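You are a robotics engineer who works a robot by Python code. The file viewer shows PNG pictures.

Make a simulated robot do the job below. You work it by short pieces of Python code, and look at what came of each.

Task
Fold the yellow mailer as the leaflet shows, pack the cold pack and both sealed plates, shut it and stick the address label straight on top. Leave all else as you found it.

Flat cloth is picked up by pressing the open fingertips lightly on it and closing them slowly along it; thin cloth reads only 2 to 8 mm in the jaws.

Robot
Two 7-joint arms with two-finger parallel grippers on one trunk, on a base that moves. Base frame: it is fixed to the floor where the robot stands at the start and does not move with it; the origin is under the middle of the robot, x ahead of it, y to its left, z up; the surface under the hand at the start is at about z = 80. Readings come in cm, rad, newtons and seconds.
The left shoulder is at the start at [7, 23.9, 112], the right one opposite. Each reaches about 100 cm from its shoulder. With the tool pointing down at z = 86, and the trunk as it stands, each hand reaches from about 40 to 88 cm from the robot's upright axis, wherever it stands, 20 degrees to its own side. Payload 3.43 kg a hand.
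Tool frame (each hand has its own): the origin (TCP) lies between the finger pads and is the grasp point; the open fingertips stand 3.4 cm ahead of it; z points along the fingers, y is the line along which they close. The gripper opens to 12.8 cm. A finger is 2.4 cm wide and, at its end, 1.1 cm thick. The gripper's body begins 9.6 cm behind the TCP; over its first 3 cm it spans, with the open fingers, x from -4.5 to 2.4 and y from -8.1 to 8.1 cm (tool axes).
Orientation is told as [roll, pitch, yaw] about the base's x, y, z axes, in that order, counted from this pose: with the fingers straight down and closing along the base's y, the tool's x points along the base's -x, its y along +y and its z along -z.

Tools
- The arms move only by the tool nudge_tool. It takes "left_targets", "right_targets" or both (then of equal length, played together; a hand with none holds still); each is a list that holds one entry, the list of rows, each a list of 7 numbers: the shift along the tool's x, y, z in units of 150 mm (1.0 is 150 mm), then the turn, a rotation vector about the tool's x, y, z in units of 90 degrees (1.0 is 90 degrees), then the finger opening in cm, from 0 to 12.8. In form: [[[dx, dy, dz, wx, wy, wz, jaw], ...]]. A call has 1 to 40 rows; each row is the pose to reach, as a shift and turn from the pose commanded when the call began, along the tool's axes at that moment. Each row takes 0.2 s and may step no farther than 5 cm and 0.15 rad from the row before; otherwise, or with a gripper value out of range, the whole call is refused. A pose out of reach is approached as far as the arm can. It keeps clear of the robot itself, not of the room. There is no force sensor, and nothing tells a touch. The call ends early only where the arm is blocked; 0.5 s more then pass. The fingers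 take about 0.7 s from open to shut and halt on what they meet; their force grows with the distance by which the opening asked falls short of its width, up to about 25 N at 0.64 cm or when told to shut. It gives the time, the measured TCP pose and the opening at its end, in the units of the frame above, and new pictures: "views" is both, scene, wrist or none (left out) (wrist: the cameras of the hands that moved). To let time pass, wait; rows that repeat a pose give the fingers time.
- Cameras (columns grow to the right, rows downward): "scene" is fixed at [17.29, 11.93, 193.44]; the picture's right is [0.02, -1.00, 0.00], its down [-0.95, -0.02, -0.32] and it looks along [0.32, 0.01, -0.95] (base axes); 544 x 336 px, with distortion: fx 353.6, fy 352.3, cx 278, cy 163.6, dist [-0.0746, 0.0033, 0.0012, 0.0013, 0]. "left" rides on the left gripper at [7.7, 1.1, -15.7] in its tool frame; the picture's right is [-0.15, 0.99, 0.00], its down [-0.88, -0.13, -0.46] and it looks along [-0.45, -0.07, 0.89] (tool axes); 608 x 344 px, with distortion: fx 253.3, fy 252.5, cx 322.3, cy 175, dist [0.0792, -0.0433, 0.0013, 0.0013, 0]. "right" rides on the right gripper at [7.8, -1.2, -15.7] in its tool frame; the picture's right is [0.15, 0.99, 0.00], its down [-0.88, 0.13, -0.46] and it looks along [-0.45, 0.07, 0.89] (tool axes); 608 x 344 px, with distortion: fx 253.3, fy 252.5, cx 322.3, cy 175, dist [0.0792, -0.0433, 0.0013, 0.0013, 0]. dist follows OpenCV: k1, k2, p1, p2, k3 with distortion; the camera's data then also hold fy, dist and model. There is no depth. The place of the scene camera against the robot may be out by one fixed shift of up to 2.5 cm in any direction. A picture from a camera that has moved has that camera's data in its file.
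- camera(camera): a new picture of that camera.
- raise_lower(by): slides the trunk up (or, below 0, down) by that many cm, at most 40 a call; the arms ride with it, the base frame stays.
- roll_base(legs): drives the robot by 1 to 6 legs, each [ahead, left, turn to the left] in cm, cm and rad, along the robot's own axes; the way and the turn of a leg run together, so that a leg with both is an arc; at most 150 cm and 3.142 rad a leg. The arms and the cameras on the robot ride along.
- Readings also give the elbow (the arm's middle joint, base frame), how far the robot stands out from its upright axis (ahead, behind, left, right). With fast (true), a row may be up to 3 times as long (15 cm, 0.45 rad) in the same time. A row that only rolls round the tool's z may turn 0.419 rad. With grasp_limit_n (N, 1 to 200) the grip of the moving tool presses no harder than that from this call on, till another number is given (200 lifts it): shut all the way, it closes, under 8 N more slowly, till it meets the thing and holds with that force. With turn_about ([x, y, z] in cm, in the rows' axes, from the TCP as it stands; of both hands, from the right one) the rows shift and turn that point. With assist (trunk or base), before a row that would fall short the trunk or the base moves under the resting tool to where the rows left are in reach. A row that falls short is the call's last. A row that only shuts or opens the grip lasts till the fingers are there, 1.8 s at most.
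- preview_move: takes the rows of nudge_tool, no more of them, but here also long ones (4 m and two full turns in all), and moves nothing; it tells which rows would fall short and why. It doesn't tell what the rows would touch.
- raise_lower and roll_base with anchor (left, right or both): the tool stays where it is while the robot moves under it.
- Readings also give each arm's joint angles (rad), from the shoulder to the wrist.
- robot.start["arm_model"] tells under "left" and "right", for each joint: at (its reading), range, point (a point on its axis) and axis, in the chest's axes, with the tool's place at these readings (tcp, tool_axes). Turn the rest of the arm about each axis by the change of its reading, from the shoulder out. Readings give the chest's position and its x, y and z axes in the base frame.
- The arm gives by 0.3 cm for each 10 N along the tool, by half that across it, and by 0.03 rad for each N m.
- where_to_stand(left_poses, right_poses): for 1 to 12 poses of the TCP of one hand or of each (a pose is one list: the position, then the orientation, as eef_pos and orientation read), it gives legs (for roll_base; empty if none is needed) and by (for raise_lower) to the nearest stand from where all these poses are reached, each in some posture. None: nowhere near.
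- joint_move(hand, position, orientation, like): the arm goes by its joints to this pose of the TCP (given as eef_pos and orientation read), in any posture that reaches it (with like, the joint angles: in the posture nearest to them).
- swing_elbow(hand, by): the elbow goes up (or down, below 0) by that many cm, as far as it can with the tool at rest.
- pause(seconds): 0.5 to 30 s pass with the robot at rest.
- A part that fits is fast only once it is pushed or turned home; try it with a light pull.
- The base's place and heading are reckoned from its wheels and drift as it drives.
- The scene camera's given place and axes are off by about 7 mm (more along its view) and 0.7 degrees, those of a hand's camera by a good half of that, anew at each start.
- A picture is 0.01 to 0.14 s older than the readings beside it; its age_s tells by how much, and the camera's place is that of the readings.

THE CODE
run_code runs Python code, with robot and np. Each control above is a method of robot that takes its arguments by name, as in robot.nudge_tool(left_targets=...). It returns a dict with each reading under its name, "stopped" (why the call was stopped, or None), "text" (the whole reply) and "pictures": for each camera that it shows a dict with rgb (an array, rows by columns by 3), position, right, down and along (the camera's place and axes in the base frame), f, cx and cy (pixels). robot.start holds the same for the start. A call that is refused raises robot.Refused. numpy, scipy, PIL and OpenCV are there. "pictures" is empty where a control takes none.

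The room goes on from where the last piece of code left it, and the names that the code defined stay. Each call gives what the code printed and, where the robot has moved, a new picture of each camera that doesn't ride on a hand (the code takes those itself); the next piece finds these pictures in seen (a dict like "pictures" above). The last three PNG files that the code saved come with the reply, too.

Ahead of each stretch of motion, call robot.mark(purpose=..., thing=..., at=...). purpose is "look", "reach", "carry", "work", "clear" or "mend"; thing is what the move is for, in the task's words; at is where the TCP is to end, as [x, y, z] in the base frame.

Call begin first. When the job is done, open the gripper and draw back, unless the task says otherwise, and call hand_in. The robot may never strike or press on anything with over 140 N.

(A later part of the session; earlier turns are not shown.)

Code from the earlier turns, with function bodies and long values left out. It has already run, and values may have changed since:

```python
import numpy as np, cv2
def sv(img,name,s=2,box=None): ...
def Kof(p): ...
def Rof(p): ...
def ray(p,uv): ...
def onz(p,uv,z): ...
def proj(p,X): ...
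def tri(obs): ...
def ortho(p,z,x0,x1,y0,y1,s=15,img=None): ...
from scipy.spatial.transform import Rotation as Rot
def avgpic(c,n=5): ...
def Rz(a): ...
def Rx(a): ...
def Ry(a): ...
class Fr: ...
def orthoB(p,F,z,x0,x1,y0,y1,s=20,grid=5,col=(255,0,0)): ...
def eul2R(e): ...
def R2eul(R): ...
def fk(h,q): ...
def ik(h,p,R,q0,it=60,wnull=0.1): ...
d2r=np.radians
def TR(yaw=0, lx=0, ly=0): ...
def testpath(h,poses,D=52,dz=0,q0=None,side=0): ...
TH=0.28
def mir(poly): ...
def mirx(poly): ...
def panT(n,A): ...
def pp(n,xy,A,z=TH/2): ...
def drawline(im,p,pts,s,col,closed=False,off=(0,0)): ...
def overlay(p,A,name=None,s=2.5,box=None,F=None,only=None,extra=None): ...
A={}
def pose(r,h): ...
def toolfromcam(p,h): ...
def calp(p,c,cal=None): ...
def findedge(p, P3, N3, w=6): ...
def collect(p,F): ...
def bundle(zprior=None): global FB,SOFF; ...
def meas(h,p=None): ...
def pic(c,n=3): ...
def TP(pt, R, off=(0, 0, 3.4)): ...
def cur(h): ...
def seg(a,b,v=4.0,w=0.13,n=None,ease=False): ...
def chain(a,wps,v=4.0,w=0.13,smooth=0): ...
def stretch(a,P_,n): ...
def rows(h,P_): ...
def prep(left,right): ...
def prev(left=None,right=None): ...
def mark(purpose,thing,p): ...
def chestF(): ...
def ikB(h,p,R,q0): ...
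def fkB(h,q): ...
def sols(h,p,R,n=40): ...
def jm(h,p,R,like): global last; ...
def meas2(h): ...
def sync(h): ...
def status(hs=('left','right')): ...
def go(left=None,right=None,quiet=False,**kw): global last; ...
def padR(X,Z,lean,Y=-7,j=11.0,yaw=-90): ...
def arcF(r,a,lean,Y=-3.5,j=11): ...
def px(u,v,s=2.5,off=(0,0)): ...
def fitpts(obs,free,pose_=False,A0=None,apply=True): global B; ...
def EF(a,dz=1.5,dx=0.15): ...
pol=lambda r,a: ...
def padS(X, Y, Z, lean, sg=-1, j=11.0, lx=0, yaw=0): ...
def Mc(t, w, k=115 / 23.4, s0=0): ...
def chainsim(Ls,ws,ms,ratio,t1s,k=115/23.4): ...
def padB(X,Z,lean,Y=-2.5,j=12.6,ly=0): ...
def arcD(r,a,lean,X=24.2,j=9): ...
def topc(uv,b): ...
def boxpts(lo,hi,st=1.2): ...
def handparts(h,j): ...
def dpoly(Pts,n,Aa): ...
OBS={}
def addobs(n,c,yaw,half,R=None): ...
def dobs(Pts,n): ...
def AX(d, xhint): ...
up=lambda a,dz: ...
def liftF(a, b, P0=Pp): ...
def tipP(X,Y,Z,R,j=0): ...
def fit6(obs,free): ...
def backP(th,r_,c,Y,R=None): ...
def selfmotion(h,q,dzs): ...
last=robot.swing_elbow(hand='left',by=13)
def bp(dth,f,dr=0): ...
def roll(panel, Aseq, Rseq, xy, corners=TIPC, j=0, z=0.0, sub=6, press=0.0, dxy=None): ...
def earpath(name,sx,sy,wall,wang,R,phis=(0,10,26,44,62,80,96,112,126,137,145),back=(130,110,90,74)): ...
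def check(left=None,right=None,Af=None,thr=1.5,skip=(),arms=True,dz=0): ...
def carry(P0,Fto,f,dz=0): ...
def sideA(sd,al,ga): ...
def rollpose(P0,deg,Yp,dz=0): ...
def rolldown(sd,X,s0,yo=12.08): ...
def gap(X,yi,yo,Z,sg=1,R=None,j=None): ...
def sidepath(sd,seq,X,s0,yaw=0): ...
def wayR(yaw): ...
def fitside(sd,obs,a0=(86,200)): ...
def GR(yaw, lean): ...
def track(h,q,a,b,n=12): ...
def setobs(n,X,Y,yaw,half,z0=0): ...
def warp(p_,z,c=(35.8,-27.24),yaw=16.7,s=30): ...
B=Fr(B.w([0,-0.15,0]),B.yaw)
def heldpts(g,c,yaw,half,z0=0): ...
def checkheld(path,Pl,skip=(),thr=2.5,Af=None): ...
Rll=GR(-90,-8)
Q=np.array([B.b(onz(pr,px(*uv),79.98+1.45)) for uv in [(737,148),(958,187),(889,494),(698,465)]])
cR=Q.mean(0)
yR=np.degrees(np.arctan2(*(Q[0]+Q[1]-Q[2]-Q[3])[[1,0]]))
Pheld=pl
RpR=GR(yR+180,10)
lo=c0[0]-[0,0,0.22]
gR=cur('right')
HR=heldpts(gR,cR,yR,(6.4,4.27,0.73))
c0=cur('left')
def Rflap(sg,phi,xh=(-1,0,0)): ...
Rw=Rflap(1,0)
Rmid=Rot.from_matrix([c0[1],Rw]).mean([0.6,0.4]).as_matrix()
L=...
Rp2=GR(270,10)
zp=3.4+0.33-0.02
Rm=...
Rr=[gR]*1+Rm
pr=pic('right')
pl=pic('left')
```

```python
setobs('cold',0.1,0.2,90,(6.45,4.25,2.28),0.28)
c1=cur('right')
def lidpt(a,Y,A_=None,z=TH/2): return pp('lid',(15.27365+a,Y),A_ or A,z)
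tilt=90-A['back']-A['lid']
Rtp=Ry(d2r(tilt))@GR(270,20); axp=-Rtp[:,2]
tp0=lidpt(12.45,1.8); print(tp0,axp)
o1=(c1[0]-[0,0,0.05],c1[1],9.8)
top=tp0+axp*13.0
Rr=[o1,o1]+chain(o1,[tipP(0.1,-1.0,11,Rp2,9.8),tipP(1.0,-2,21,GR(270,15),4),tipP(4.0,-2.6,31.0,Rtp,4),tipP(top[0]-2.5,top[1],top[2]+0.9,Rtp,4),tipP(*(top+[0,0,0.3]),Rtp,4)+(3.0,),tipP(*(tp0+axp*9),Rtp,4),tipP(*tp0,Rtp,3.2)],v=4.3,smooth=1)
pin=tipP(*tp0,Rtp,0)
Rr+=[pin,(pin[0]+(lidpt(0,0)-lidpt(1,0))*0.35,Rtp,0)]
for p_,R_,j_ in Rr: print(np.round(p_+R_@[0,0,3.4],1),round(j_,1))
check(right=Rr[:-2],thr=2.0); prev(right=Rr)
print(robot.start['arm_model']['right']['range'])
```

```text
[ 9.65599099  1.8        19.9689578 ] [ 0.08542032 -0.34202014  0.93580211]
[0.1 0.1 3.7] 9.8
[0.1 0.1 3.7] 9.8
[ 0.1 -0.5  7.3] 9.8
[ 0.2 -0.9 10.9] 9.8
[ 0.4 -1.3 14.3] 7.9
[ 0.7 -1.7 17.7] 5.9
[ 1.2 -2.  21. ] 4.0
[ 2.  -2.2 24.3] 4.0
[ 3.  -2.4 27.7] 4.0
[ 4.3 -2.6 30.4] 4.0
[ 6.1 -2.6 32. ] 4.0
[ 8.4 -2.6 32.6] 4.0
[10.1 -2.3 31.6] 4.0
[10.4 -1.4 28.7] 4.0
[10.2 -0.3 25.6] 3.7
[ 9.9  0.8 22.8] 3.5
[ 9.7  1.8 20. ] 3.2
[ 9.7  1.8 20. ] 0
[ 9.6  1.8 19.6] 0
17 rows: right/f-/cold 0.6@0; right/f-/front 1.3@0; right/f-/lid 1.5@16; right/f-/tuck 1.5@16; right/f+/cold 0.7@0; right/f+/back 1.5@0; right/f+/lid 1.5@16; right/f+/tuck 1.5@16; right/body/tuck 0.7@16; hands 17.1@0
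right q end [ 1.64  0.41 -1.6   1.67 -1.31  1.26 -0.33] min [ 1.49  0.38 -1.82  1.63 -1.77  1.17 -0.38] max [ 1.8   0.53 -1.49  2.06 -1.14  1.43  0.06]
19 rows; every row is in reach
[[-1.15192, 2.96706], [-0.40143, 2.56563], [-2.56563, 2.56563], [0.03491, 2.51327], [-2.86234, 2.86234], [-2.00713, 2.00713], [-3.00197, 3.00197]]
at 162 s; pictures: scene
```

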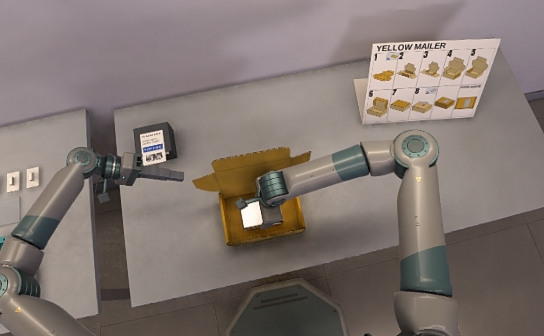

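```python
tp0=lidpt(12.8,1.8); top=tp0+axp*12.8
Rr=[o1,o1]+chain(o1,[tipP(0.1,-1.0,11,Rp2,9.8),tipP(1.0,-2,21,GR(270,15),4),tipP(3.8,-2.6,31.2,Rtp,4),tipP(top[0]-2.5,top[1],top[2]+1.0,Rtp,4),tipP(*(top+[0,0,0.4]),Rtp,4)+(3.0,),tipP(*(tp0+axp*9),Rtp,4),tipP(*tp0,Rtp,3.2)],v=4.3,smooth=1)
pin=tipP(*tp0,Rtp,0)
Rr+=[pin,(pin[0]+(lidpt(0,0)-lidpt(1,0))*0.4,Rtp,0)]
mark('reach','lid of the mailer',pin[0]); go(right=Rr,grasp_limit_n=200)
pr=pic('right'); pl=pic('left'); p=pic('scene')
overlay(pl,A,'l.png',only=['front','back','spineL','lid','tuck','dustL','dustR']); overlay(p,A,'s.png',s=4,box=(150,120,370,270))
def flappath(sd,phis,back,r=5.3,a=9.0,xh=(-1,0,0)):
    sg=1 if sd=='L' else -1; al=list(phis)+list(back)
    return roll('dust'+sd,[{'dust'+sd:f} for f in al],[Rflap(sg,f,xh) for f in al],(15.27+a,sg*(11.03+r))),al
E,ph=flappath('L',(0,12,28,46,64,82,100,117,132,145,154,160),(146,128,110,92,80))
c0=cur('left'); L=[(0.5*(c0[0]+E[0][0])+[0.4,0,0],E[0][1],0),(E[0][0]+[0.5,0.2,0],E[0][1],0)]+E
for p_,R_,j_ in L: print(np.round(p_+R_@[0,0,3.4],1),np.round(-R_[:,2],2))
check(left=L,Af=lambda i:{'dustL':0 if i<2 else (ph[i-2] if i-2<12 else max(ph[i-2],98))},thr=2.0); prev(left=L)
```

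```text
left tcp [12.63 23.36 18.5 ] cam-cmd [-0.05 -0.02  0.07] eef-cmd [ 0.06 -0.    0.13] rot [ 0.003  0.005 -0.003] jaw 0.0 q [ 1.43  0.94 -1.68  1.43  2.6  -1.16  0.05]
right tcp [10.05  0.96 23.53] cam-cmd [0.11 0.33 0.43] eef-cmd [0.16 0.42 0.32] rot [-0.002  0.001  0.001] jaw 0.26 q [ 1.62  0.41 -1.58  1.68 -1.34  1.27 -0.32]
dustL end contact [24.3 16.3]
[11.8 18.6 16.2] [0.14 0.85 0.51]
[11.  16.9 15.6] [0.14 0.85 0.51]
[10.5 16.7 15.6] [0.14 0.85 0.51]
[ 9.4 16.6 15.7] [0.13 0.85 0.51]
[ 8.1 16.1 15.9] [0.11 0.85 0.51]
[ 6.7 15.2 16. ] [0.03 0.86 0.52]
[ 5.7 14.  16.2] [-0.04  0.86  0.52]
[ 5.2 12.5 16.2] [-0.12  0.85  0.51]
[ 5.2 10.9 16.3] [-0.21  0.84  0.5 ]
[ 5.5  9.9 16.2] [-0.3   0.82  0.49]
[ 5.9  9.1 16.2] [-0.37  0.79  0.48]
[ 6.5  8.6 16.1] [-0.43  0.77  0.47]
[ 6.9  8.3 16. ] [-0.47  0.76  0.46]
[ 7.2  8.1 16. ] [-0.49  0.74  0.45]
[ 6.5  8.5 16.1] [-0.44  0.77  0.46]
[ 5.8  9.3 16.2] [-0.35  0.8   0.48]
[ 5.3 10.3 16.3] [-0.26  0.83  0.5 ]
[ 5.1 11.6 16.3] [-0.16  0.84  0.51]
[ 5.2 12.7 16.3] [-0.11  0.85  0.51]
19 rows: left/f-/lid 1.0@13; left/f-/dustL -0.1@7; left/f+/lid 0.9@13; left/f+/dustL 0.1@2; right/f-/lid -0.1@0; right/f-/tuck -0.1@0; right/f+/lid -0.1@0; right/f+/tuck -0.1@0; right/body/tuck 0.6@0; hands 6.0@13
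left q end [ 1.35  1.09 -1.66  2.    2.25 -0.56  0.42] min [ 1.07  0.92 -1.94  1.46  0.64 -1.13  0.08] max [ 1.53  1.09 -1.45  2.27  2.55 -0.21  1.88]
19 rows; every row is in reach
at 166 s; pictures: scene, l.png, s.png
```

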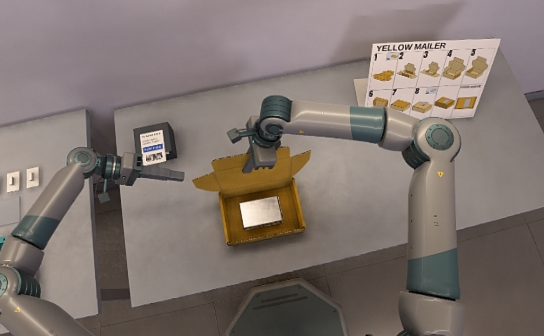

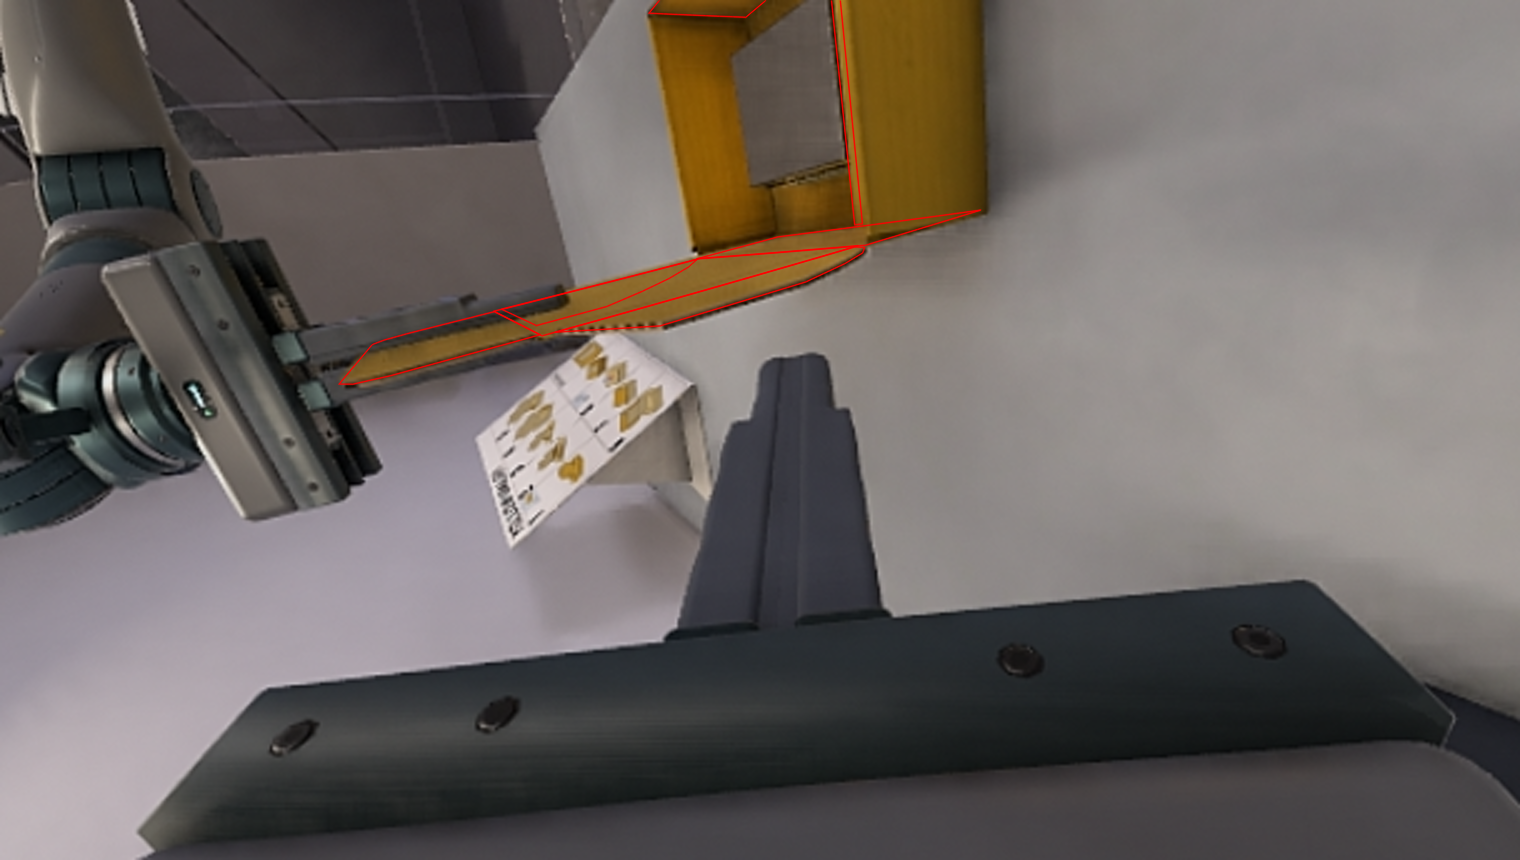

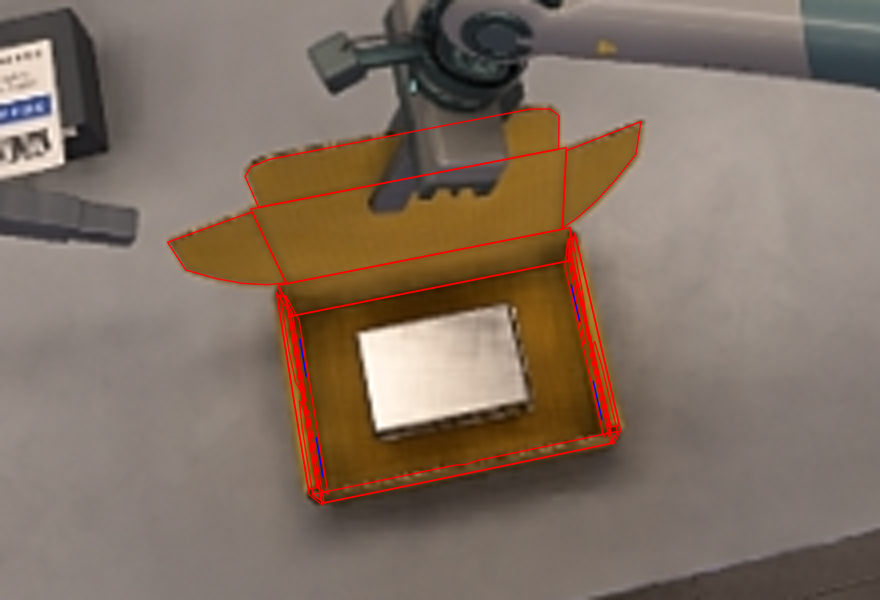

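```python
def Rflap(sg,phi,xh=(-1,0,0)):
    dx=np.interp(phi,[0,30,90,160],[0.14,0.1,-0.08,-0.36]); dz=np.interp(phi,[0,90],[0.52,0.72]); return AX((dx,sg*np.sqrt(1-dz*dz),dz),xh)
def flappath(sd,phis,back,r=5.55,a=9.0,xh=(-1,0,0),slide=1.7):
    sg=1 if sd=='L' else -1; al=list(phis)+list(back)
    s_=np.interp(np.maximum.accumulate(al),[108,152],[0,slide]); d_=np.r_[0,np.diff(s_)]
    return roll('dust'+sd,[{'dust'+sd:f} for f in al],[Rflap(sg,f,xh) for f in al],(15.27+a,sg*(11.03+r)),dxy=[(0,sg*v) for v in d_]),al
A['back']=84.3
E,ph=flappath('L',(0,12,28,46,64,82,99,114,127,139,149,157,162),(148,130,112,95,82))
L=[(0.5*(c0[0]+E[0][0])+[0.4,0,0],E[0][1],0),(E[0][0]+[0.5,0.2,0],E[0][1],0)]+E
for (p_,R_,j_),f in zip(L,[0,0]+ph): print(f,np.round(p_+R_@[0,0,3.4],1),np.round(-R_[:,2],2))
check(left=L,Af=lambda i:{'dustL':0 if i<2 else (ph[i-2] if i-2<13 else max(ph[i-2],98))},thr=2.0); prev(left=L)
```

```text
dustL end contact [24.3 18.3]
0 [11.8 18.7 16.1] [0.14 0.85 0.51]
0 [11.1 17.1 15.6] [0.14 0.85 0.51]
0 [10.6 16.9 15.6] [0.14 0.85 0.51]
12 [ 9.5 16.9 15.7] [0.12 0.83 0.54]
28 [ 8.  16.4 15.9] [0.1  0.81 0.58]
46 [ 6.6 15.5 16.1] [0.05 0.78 0.62]
64 [ 5.6 14.2 16.3] [-0.    0.75  0.66]
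82 [ 5.  12.6 16.4] [-0.06  0.71  0.7 ]
99 [ 5.  11.2 16.4] [-0.12  0.69  0.72]
114 [ 5.  10.2 16.4] [-0.17  0.68  0.71]
127 [ 5.   9.1 16.4] [-0.22  0.68  0.7 ]
139 [ 5.3  8.1 16.3] [-0.27  0.67  0.69]
149 [ 5.7  7.2 16.2] [-0.3   0.66  0.69]
157 [ 6.3  6.8 16.2] [-0.33  0.66  0.68]
162 [ 6.7  6.6 16.1] [-0.34  0.65  0.68]
148 [ 5.6  7.2 16.2] [-0.3   0.66  0.69]
130 [ 4.4  8.3 16.4] [-0.23  0.67  0.7 ]
112 [ 3.6  9.8 16.5] [-0.17  0.68  0.71]
95 [ 3.3 11.3 16.6] [-0.1   0.69  0.72]
82 [ 3.3 12.9 16.6] [-0.06  0.71  0.7 ]
20 rows: left/f-/lid 1.5@14; left/f-/dustL -0.1@7; left/f+/lid 1.4@14; left/f+/dustL 0.1@2; right/f-/lid -0.1@0; right/f-/tuck -0.1@0; right/f+/lid -0.1@0; right/f+/tuck -0.1@0; right/body/tuck 0.6@0; hands 4.7@14
left q end [ 1.57  1.04 -1.8   2.08  1.96 -0.68  0.79] min [ 1.33  0.92 -1.87  1.46  1.06 -1.13  0.08] max [ 1.61  1.04 -1.59  2.23  2.55 -0.55  1.67]
20 rows; every row is in reach
at 166 s; pictures: scene
```

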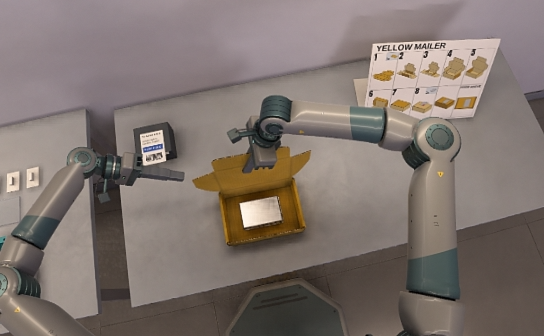

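```python
mark('work','left dust flap of the mailer',L[14][0]); go(left=L)
A['dustL']=97
pr=pic('right'); pl=pic('left'); p=pic('scene')
overlay(pl,A,'l.png',only=['front','back','spineL','lid','tuck','dustL','dustR']); overlay(pr,A,'r.png',only=['front','back','spineL','lid','tuck','dustL','dustR']); overlay(p,A,'s.png',s=4,box=(150,120,370,270))
```

```text
left tcp [ 3.18 15.11 19.06] cam-cmd [ 0.02 -0.17  0.11] eef-cmd [ 0.17 -0.2   0.25] rot [-0.001  0.005  0.004] jaw 0.0 q [ 1.69  1.02 -1.97  2.08  2.02 -0.61  0.76]
right tcp [10.06  0.93 23.53] cam-cmd [0.12 0.29 0.43] eef-cmd [0.26 0.2  0.35] rot [ 0.    -0.007  0.005] jaw 0.26 q [ 1.61  0.41 -1.58  1.68 -1.35  1.26 -0.33]
at 171 s; pictures: scene, l.png, r.png, s.png
```

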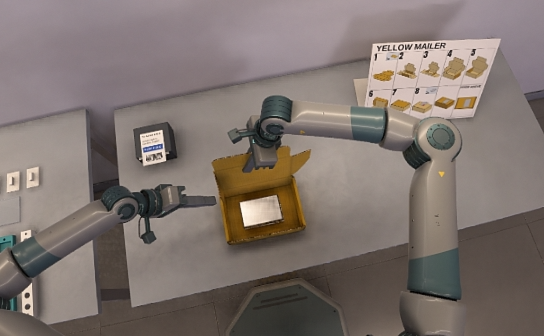

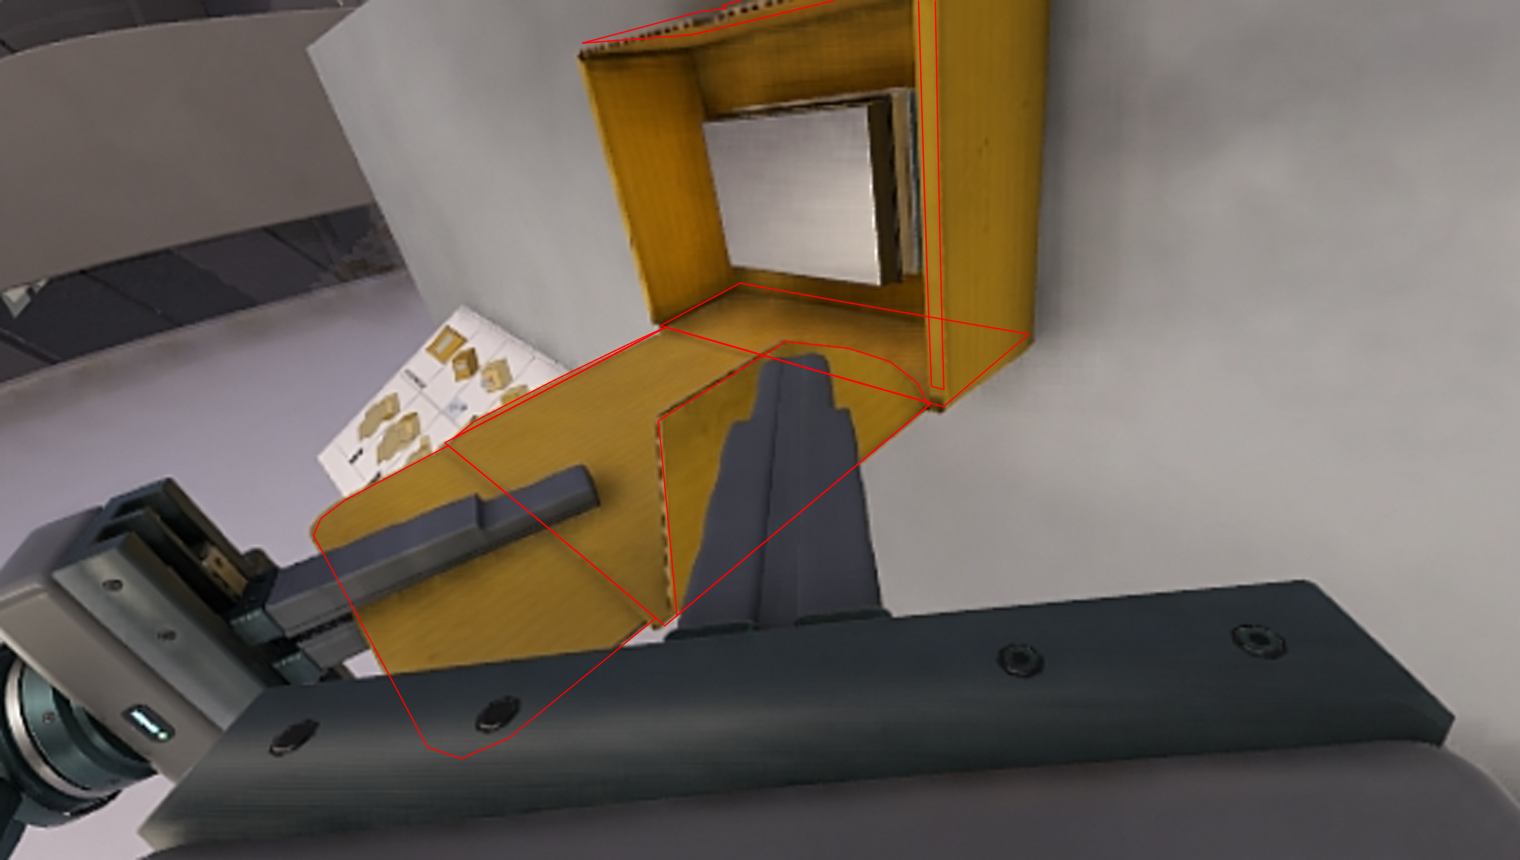

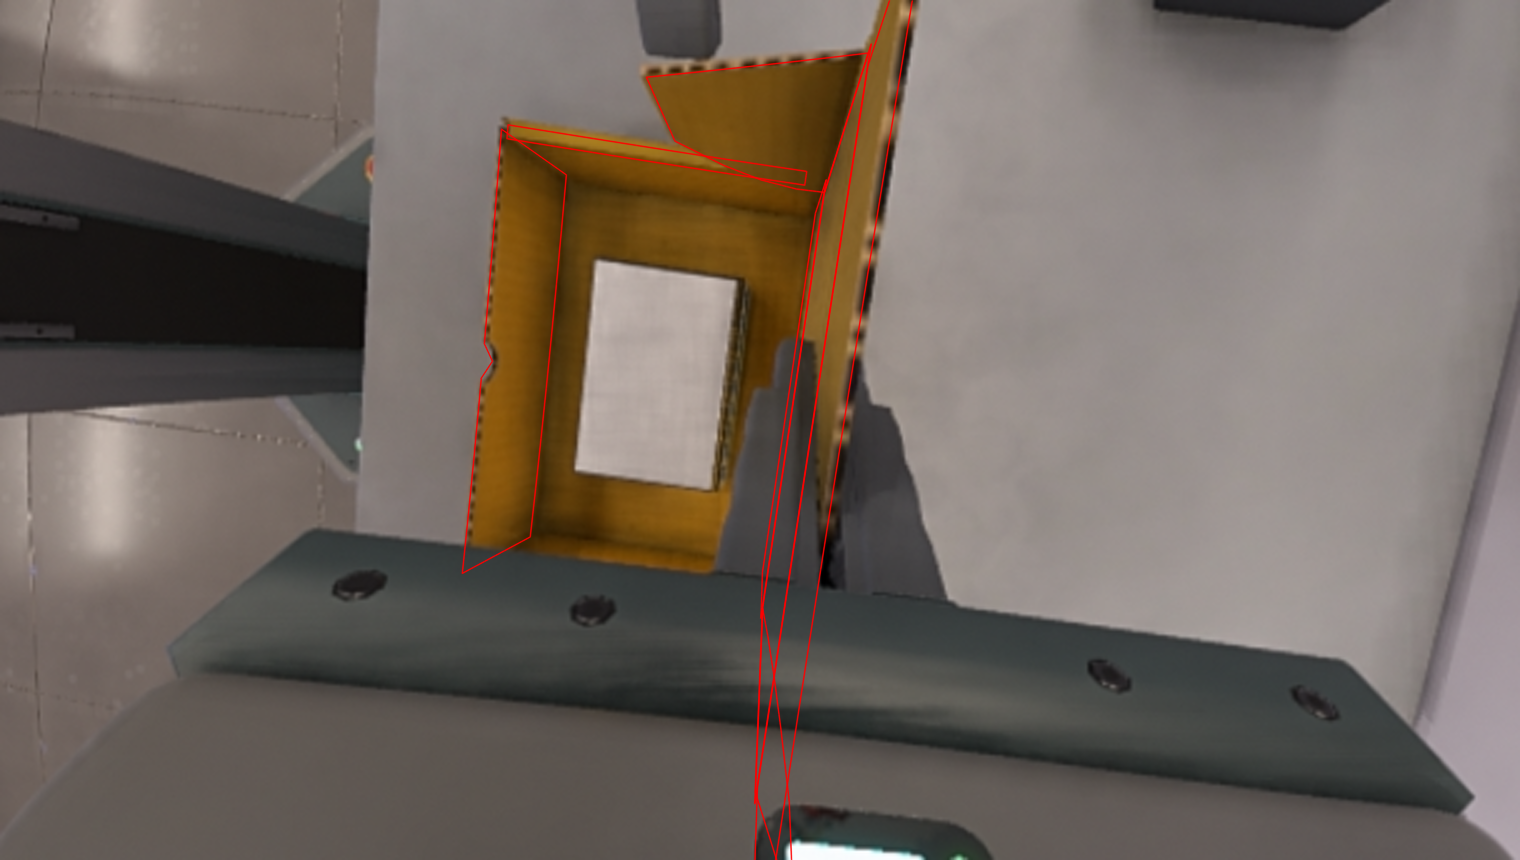

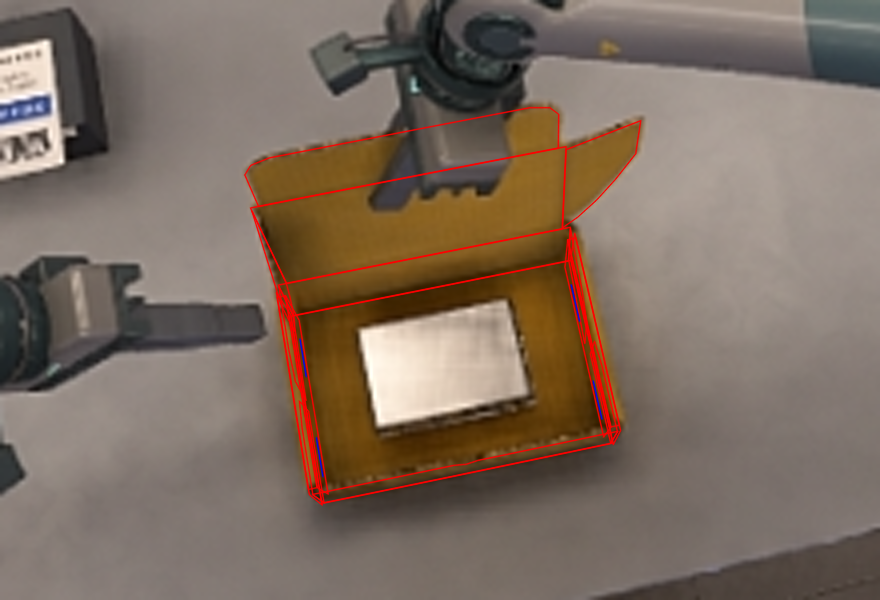

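```python
obs=[(pl,'sideL',(7.94,11.95),px(1031,343)),(pl,'front',(-15.27,-11.68),px(583,55)),(pl,'back',(15.27,-11.68),px(660,325)),(pl,'dustL',(27.72,17.45),px(659,419)),(pl,'lid',(30.55,11.03),px(660,628)),(pl,'lid',(30.55,-11.03),px(446,442)),
(pr,'front',(-15.27,11.68),px(502,128)),(pr,'dustL',(27.72,17.45),px(642,71)),(pr,'dustL',(22.05,17.45),px(674,140)),(pr,'front',(-14.36,0),px(494,361))]
fitpts(obs,['dustL','back','lid','front'],True)
c0=cur('left'); c1=cur('right')
tilt=90-A['back']-A['lid']
def tuckpt(r,Y,A_=None,z=TH/2): return pp('tuck',(30.5473+r,Y),A_ or A,z)
Rtl=Ry(d2r(tilt))@GR(-90,-30)
tl0=tuckpt(1.55,-3.0); print(tl0)
def mixR(a,b,f): return Rot.from_matrix([a,b]).mean([1-f,f]).as_matrix() if 0<f<1 else (a if f<=0 else b)
def slerp(a,b,f): return Rot.from_rotvec(Rot.from_matrix(b@a.T).as_rotvec()*f).as_matrix()@a
L=chain(c0,[tipP(3.5,16,20.5,slerp(c0[1],Rtl,0.3),0),tipP(7.5,17.3,24.5,slerp(c0[1],Rtl,0.8),4),tipP(tl0[0],14.5,tl0[2]+0.5,Rtl,4.4),tipP(tl0[0],9,tl0[2]+0.3,Rtl,4.4),tipP(*tl0,Rtl,3.6)],v=4.0,w=0.14,smooth=1)
pinL=tipP(*tl0,Rtl,0); dn=lidpt(0,0)-lidpt(1,0)
L+=[pinL,(pinL[0]+dn*0.6,Rtl,0)]
Rw2=Rflap(-1,0,(1,0,0)); Rw2=AX((0.42,-0.8,0.5),(1,0,0))
t1=c1[0]+c1[1]@[0,0,3.4]-dn*0.4
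o1=tipP(*t1,c1[1],3.6)
Rr=[o1,(o1[0]+[0,-0.2,0.4],c1[1],3.6)]+chain(o1,[tipP(10.1,-7,24.3,c1[1],3.6),tipP(10.3,-14.5,25.5,c1[1],3.6),tipP(12.3,-20.5,24,slerp(c1[1],Rw2,0.45),0),tipP(14.3,-20.3,19.3,Rw2,0)],v=3.8,w=0.14,smooth=1)
print(len(L),len(Rr)); check(left=L[:-2],right=Rr[1:],thr=2.0); prev(left=L,right=Rr)
# the later turn of the tuck flap by the left hand
def rideT(P0,A0,A1,panel='tuck'):
    R0_,t0_=panT(panel,A0); R1_,t1_=panT(panel,A1); Rr_=R1_@R0_.T
    return (Rr_@(P0[0]-t0_)+t1_,Rr_@P0[1],P0[2])
q=np.array(last['left_joint angles'])
for p_,R_,_ in L: q,e1,e2,pts=ikB('left',p_,R_,q)
for f in range(0,111,10):
    P_=rideT(pinL,A,dict(A,tuck=f)); q,e1,e2,pts=ikB('left',P_[0],P_[1],q); print(f,np.round(q,2),round(e1,2),round(e2,3))
```

```text
{'dustL': np.float64(96.31), 'back': np.float64(87.07), 'lid': np.float64(-2.33), 'front': np.float64(88.01), 'dx': np.float64(0.39), 'dy': np.float64(0.0), 'dyaw': np.float64(0.39)} res [ 0.4 -0.1  0.3 -2.1  0.2  0.7 -0.2 -0.1  1.6 -1.2 -0.6  0.7  1.   1.
  0.4  0.6 -0.5 -1.   1.2  0.6]
[ 9.73172364 -3.         24.34800203]
21 18
19 rows: left/f-/lid 1.9@18; left/f-/tuck 1.7@18; left/f+/lid 1.9@18; left/f+/tuck 1.7@18; right/f-/lid 1.4@2; right/f-/tuck 1.2@4; right/f+/lid 1.6@0; right/f+/tuck 1.5@0; right/body/tuck 1.4@0; hands 10.9@0
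left q end [ 1.67  0.5  -1.61  1.71  1.94 -1.1  -0.39] min [ 1.64  0.5  -1.89  1.71  1.94 -1.23 -0.64] max [ 1.67  1.05 -1.6   2.05  2.12 -0.69  0.6 ]
right q end [ 1.42  0.66 -1.61  0.97 -0.56  1.64  0.01] min [ 1.42  0.41 -1.61  0.97 -1.33  1.27 -0.54] max [ 1.66  0.72 -1.53  1.71 -0.56  1.65  0.01]
21 rows; every row is in reach
0 [ 1.48  0.48 -1.33  1.71  1.77 -1.31 -0.33] 0.0 0.0
10 [ 1.49  0.52 -1.36  1.86  1.6  -1.23 -0.25] 0.0 0.0
20 [ 1.5   0.55 -1.39  2.01  1.4  -1.17 -0.16] 0.0 0.0
30 [ 1.49  0.57 -1.43  2.14  1.16 -1.15 -0.05] 0.0 0.0
40 [ 1.46  0.58 -1.46  2.25  0.9  -1.18  0.04] 0.0 0.0
50 [ 1.41  0.58 -1.5   2.34  0.64 -1.24  0.09] 0.0 0.0
60 [ 1.35  0.57 -1.56  2.41  0.36 -1.31  0.1 ] 0.0 0.0
70 [ 1.22  0.56 -1.56  2.44  0.08 -1.36  0.03] 0.0 0.0
80 [ 1.05  0.56 -1.53  2.43 -0.19 -1.34 -0.09] 0.0 0.0
90 [ 0.89  0.57 -1.49  2.38 -0.46 -1.24 -0.19] 0.0 0.0
100 [ 0.76  0.57 -1.45  2.31 -0.73 -1.1  -0.21] 0.0 0.0
110 [ 0.69  0.57 -1.46  2.21 -1.01 -1.01 -0.12] 0.0 0.0
at 171 s; pictures: scene
```

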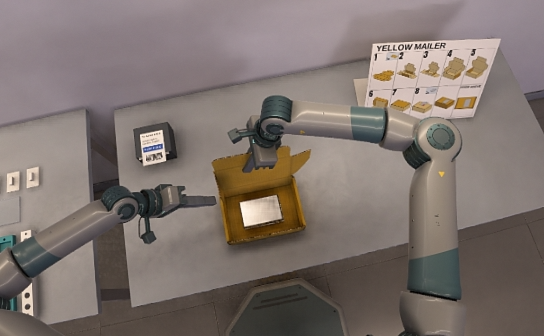

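```python
mark('reach','tuck flap of the mailer',pinL[0]); go(left=L,right=Rr,grasp_limit_n=200)
pr=pic('right'); pl=pic('left'); p=pic('scene')
on=['front','back','spineL','spineR','lid','tuck','dustL','dustR']
overlay(pl,A,'l.png',only=on); overlay(pr,A,'r.png',only=on); overlay(p,A,'s.png',s=4,box=(150,120,370,270))
```

```text
left tcp [ 9.96 -1.71 27.43] cam-cmd [ 0.01 -0.41  0.75] eef-cmd [ 0.13 -0.42  0.85] rot [ 0.001  0.001 -0.003] jaw 0.22 q [ 1.74  0.48 -1.69  1.71  2.   -1.05 -0.42]
right tcp [ 15.48 -22.82  21.09] cam-cmd [-0.2   0.11  0.14] eef-cmd [0.07 0.05 0.16] rot [-0.004  0.002 -0.002] jaw 0.0 q [ 1.41  0.67 -1.56  0.99 -0.59  1.64  0.04]
at 176 s; pictures: scene, l.png, r.png, s.png
```

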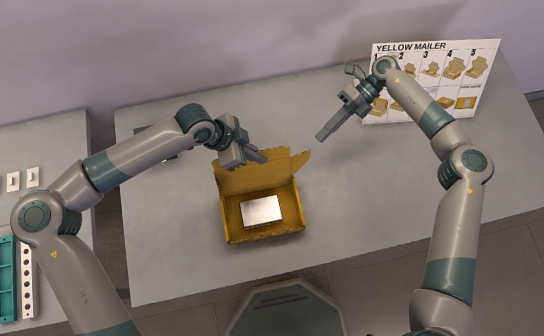

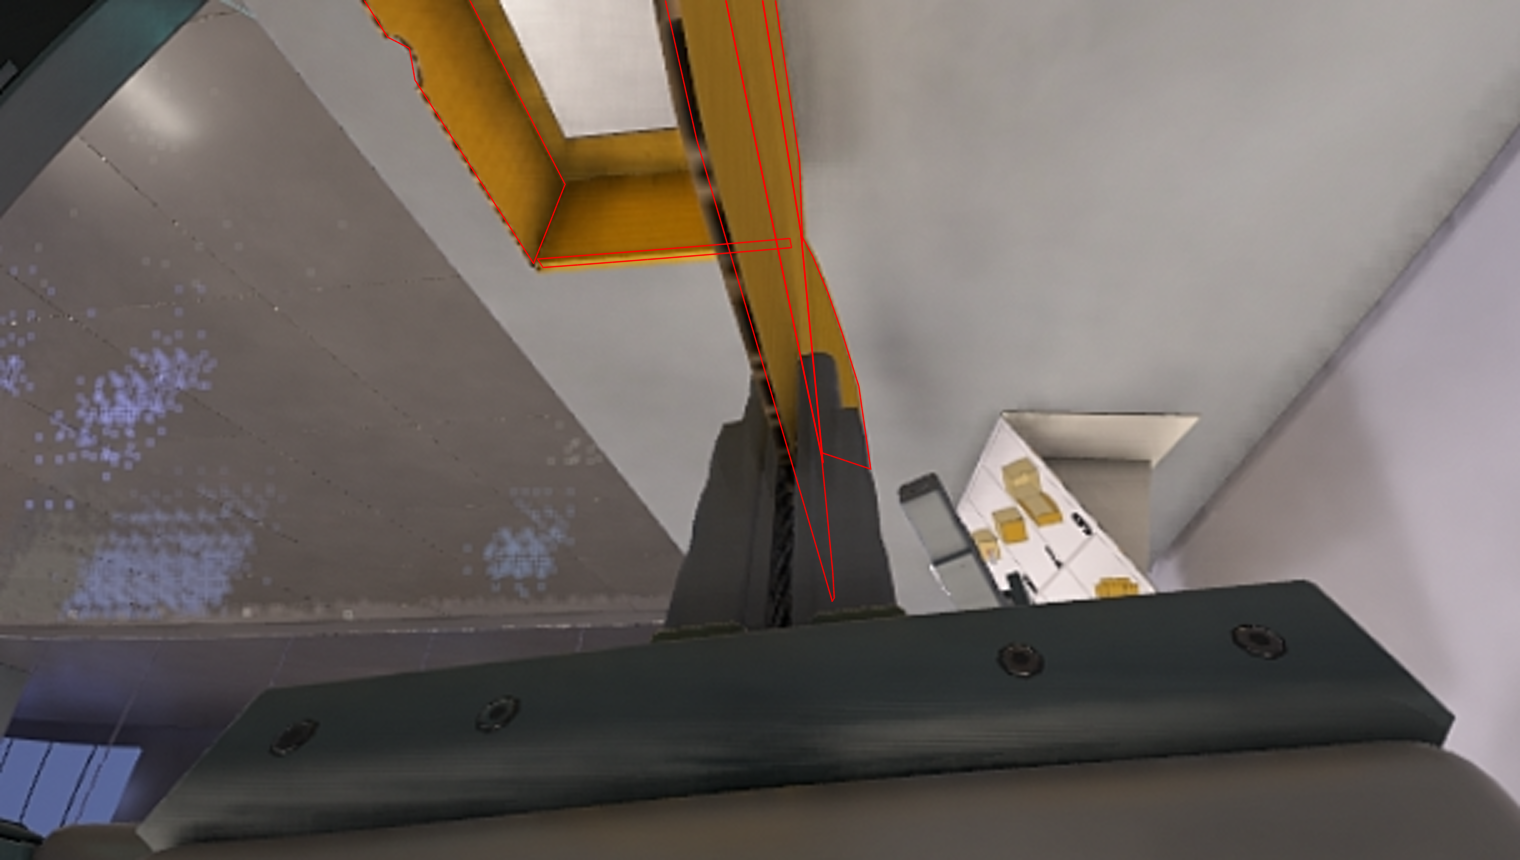

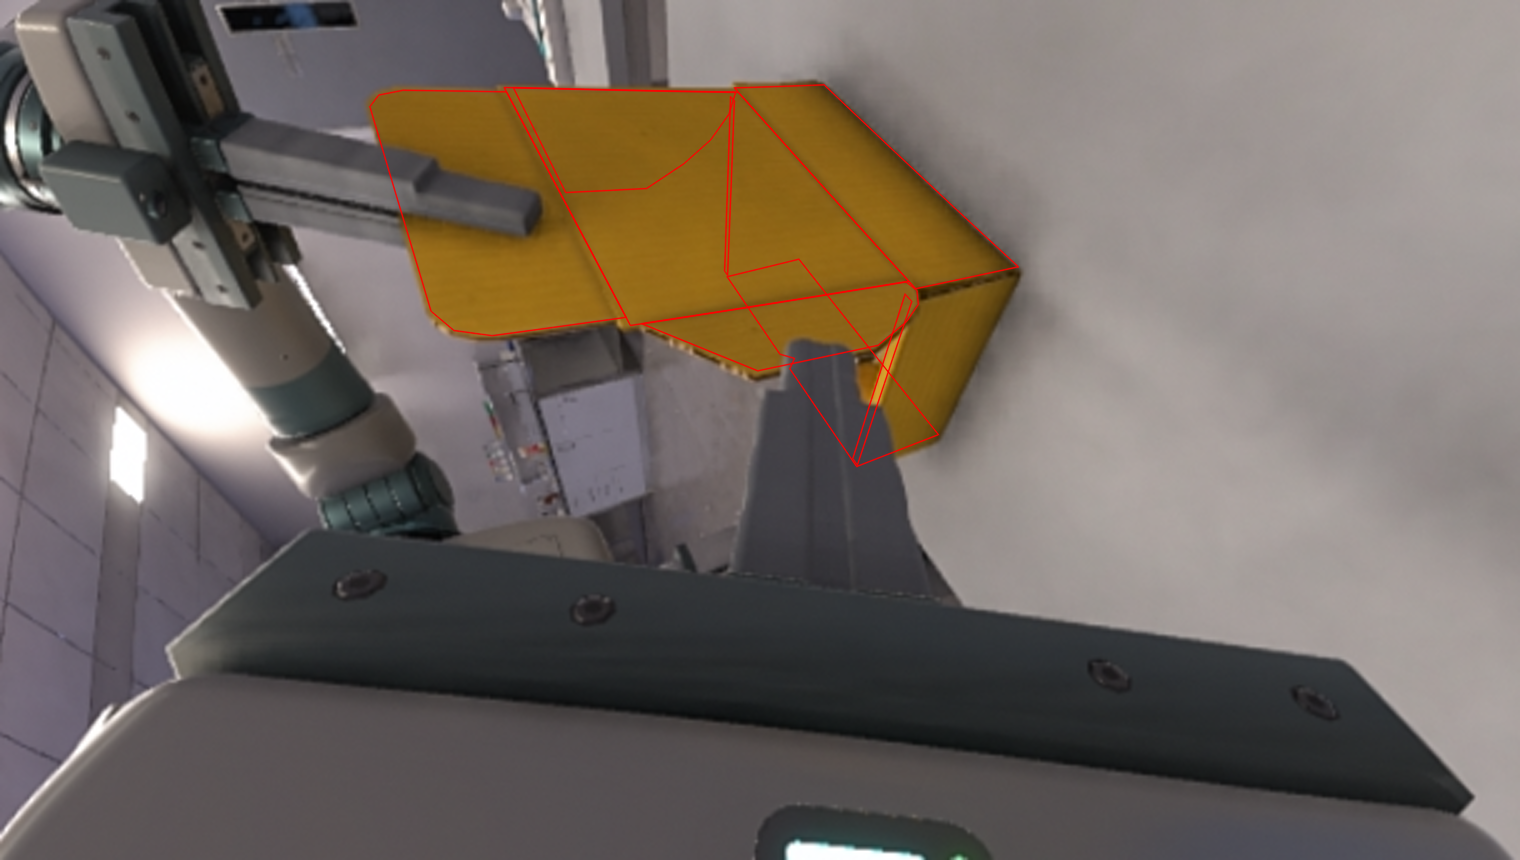

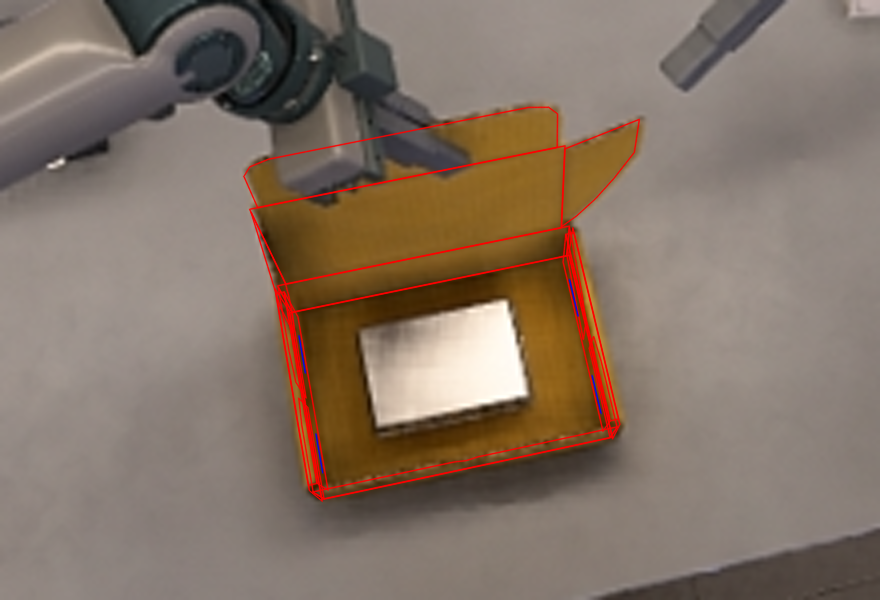

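```python
def Rflap(sg,phi,xh=(-1,0,0)):
    dx=np.interp(phi,[-20,0,30,90,160],[0.41,0.29,0.14,-0.08,-0.36]); dz=np.interp(phi,[-20,90],[0.52,0.72]); return AX((dx,sg*np.sqrt(1-dz*dz),dz),xh)
E,ph=flappath('R',(-20,-8,9,27,46,64,82,99,114,127,139,149,157,163),(149,131,112,95,82),a=11.0,xh=(1,0,0))
offR=np.array([0.0,0.35,0.1]); E=[(a-offR,b,c) for a,b,c in E]
c1=cur('right')
Rr=[(0.5*(c1[0]+E[0][0])+[0.4,0.1,0],E[0][1],0),(E[0][0]+[0.5,0,0],E[0][1],0)]+E
for (p_,R_,j_),f in zip(Rr,[0,0]+ph): print(f,np.round(p_+R_@[0,0,3.4],1),np.round(-R_[:,2],2))
check(right=[(a+offR,b,c) for a,b,c in Rr],Af=lambda i:{'dustR':-20 if i<2 else (ph[i-2] if i-2<14 else max(ph[i-2],98))},thr=2.0); prev(right=Rr)
```

```text
dustR end contact [ 27.9 -17.2]
0 [ 13.7 -17.9  19.1] [ 0.38 -0.79  0.48]
0 [ 12.7 -15.7  18.8] [ 0.38 -0.79  0.48]
-20 [ 12.2 -15.7  18.8] [ 0.38 -0.79  0.48]
-8 [ 11.1 -16.   19. ] [ 0.32 -0.8   0.51]
9 [  9.8 -16.2  19.1] [ 0.24 -0.8   0.56]
27 [  8.5 -15.9  19.3] [ 0.15 -0.79  0.6 ]
46 [  7.3 -15.1  19.5] [ 0.08 -0.77  0.64]
64 [  6.4 -14.1  19.7] [ 0.02 -0.74  0.67]
82 [  6.  -12.8  19.8] [-0.05 -0.71  0.7 ]
99 [  5.9 -11.7  19.8] [-0.12 -0.69  0.72]
114 [  5.9 -11.   19.8] [-0.17 -0.68  0.71]
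127 [  5.8 -10.1  19.8] [-0.22 -0.68  0.7 ]
139 [ 5.9 -9.2 19.7] [-0.27 -0.67  0.69]
149 [ 6.2 -8.5 19.7] [-0.3  -0.66  0.69]
157 [ 6.6 -8.1 19.6] [-0.33 -0.66  0.68]
163 [ 7.  -7.9 19.6] [-0.34 -0.65  0.68]
149 [ 6.1 -8.4 19.7] [-0.3  -0.66  0.69]
131 [ 5.2 -9.3 19.8] [-0.24 -0.67  0.7 ]
112 [  4.5 -10.5  19.9] [-0.17 -0.68  0.71]
95 [  4.2 -11.7  20. ] [-0.1  -0.69  0.72]
82 [  4.3 -13.1  20. ] [-0.05 -0.71  0.7 ]
21 rows: right/f-/lid 1.1@15; right/f-/dustR -0.1@8; right/f+/lid 1.0@15; right/f+/dustR -0.0@2; left/f-/lid 0.3@0; left/f-/tuck -0.1@0; left/f+/lid 0.3@0; left/f+/tuck -0.1@0; hands 4.8@15
right q end [ 1.64  0.99 -1.79  2.04 -1.12  0.74  0.8 ] min [ 1.39  0.68 -1.86  1.08 -1.95  0.57  0.07] max [ 1.69  0.99 -1.55  2.22 -0.58  1.54  1.61]
21 rows; every row is in reach
at 176 s; pictures: scene
```

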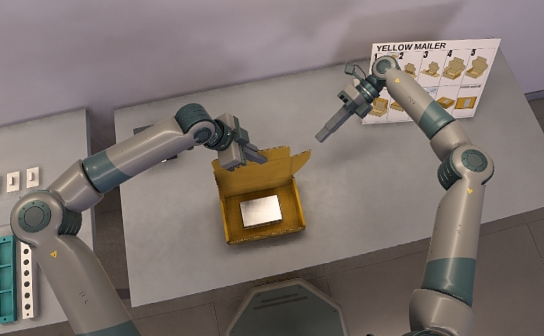

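```python
E,ph=flappath('R',(-20,-8,9,27,46,64,82,99,114,127,139,149,157,163),(149,131,112,95,82),r=6.6,a=9.0,xh=(1,0,0),slide=1.75)
E=[(a-offR,b,c) for a,b,c in E]
Rr=[(0.5*(c1[0]+E[0][0])+[0.4,0.1,0],E[0][1],0),(E[0][0]+[0.5,0,0],E[0][1],0)]+E
for (p_,R_,j_),f in zip(Rr,[0,0]+ph): print(f,np.round(p_+offR+R_@[0,0,3.4],1))
check(right=[(a+offR,b,c) for a,b,c in Rr],Af=lambda i:{'dustR':-20 if i<2 else (ph[i-2] if i-2<14 else max(ph[i-2],98))},thr=2.0); prev(right=Rr)
```

```text
dustR end contact [ 25.9 -18.3]
0 [ 13.8 -18.   18.2]
0 [ 12.9 -16.3  16.9]
-20 [ 12.4 -16.3  16.9]
-8 [ 11.1 -16.7  17.1]
9 [  9.5 -16.9  17.3]
27 [  7.8 -16.5  17.5]
46 [  6.3 -15.5  17.7]
64 [  5.3 -14.2  17.9]
82 [  4.8 -12.6  18. ]
99 [  4.7 -11.2  18. ]
114 [  4.7 -10.2  18. ]
127 [ 4.7 -9.1 18. ]
139 [ 5.  -8.1 17.9]
149 [ 5.5 -7.2 17.8]
157 [ 6.  -6.7 17.8]
163 [ 6.5 -6.5 17.7]
149 [ 5.4 -7.1 17.8]
131 [ 4.2 -8.2 18. ]
112 [ 3.3 -9.8 18.1]
95 [  3.  -11.3  18.2]
82 [  3.  -12.9  18.2]
21 rows: right/f-/lid 1.4@15; right/f-/dustR -0.1@8; right/f+/lid 1.4@15; right/f+/dustR -0.0@3; left/f-/lid 0.3@0; left/f-/tuck -0.1@0; left/f+/lid 0.3@0; left/f+/tuck -0.1@0; hands 5.1@15
right q end [ 1.61  1.01 -1.81  2.07 -1.16  0.7   0.81] min [ 1.36  0.67 -1.87  1.06 -2.04  0.56  0.05] max [ 1.65  1.01 -1.56  2.23 -0.59  1.55  1.67]
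21 rows; every row is in reach
at 176 s; pictures: scene
```

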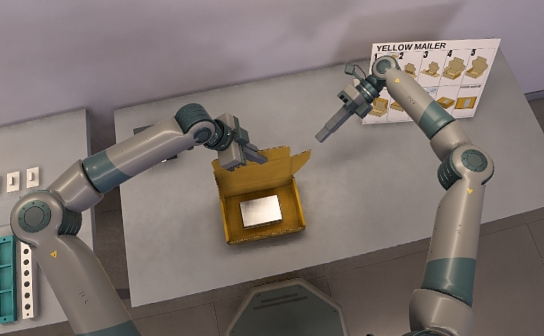

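```python
mark('work','right dust flap of the mailer',Rr[15][0]); go(right=Rr)
A['dustR']=97
pr=pic('right'); pl=pic('left'); p=pic('scene')
overlay(pl,A,'l.png',only=on); overlay(pr,A,'r.png',only=on); overlay(p,A,'s.png',s=4,box=(150,120,370,270))
```

```text
left tcp [10.16 -1.41 27.48] cam-cmd [ 0.22 -0.11  0.8 ] eef-cmd [ 0.2  -0.19  0.77] rot [-0.005 -0.001 -0.005] jaw 0.22 q [ 1.75  0.49 -1.71  1.7   2.01 -1.04 -0.43]
right tcp [  2.83 -15.5   20.5 ] cam-cmd [-0.04  0.12  0.04] eef-cmd [0.05 0.18 0.09] rot [-0.002  0.    -0.001] jaw 0.0 q [ 1.67  1.01 -1.88  2.07 -1.13  0.68  0.78]
at 181 s; pictures: scene, l.png, r.png, s.png
```

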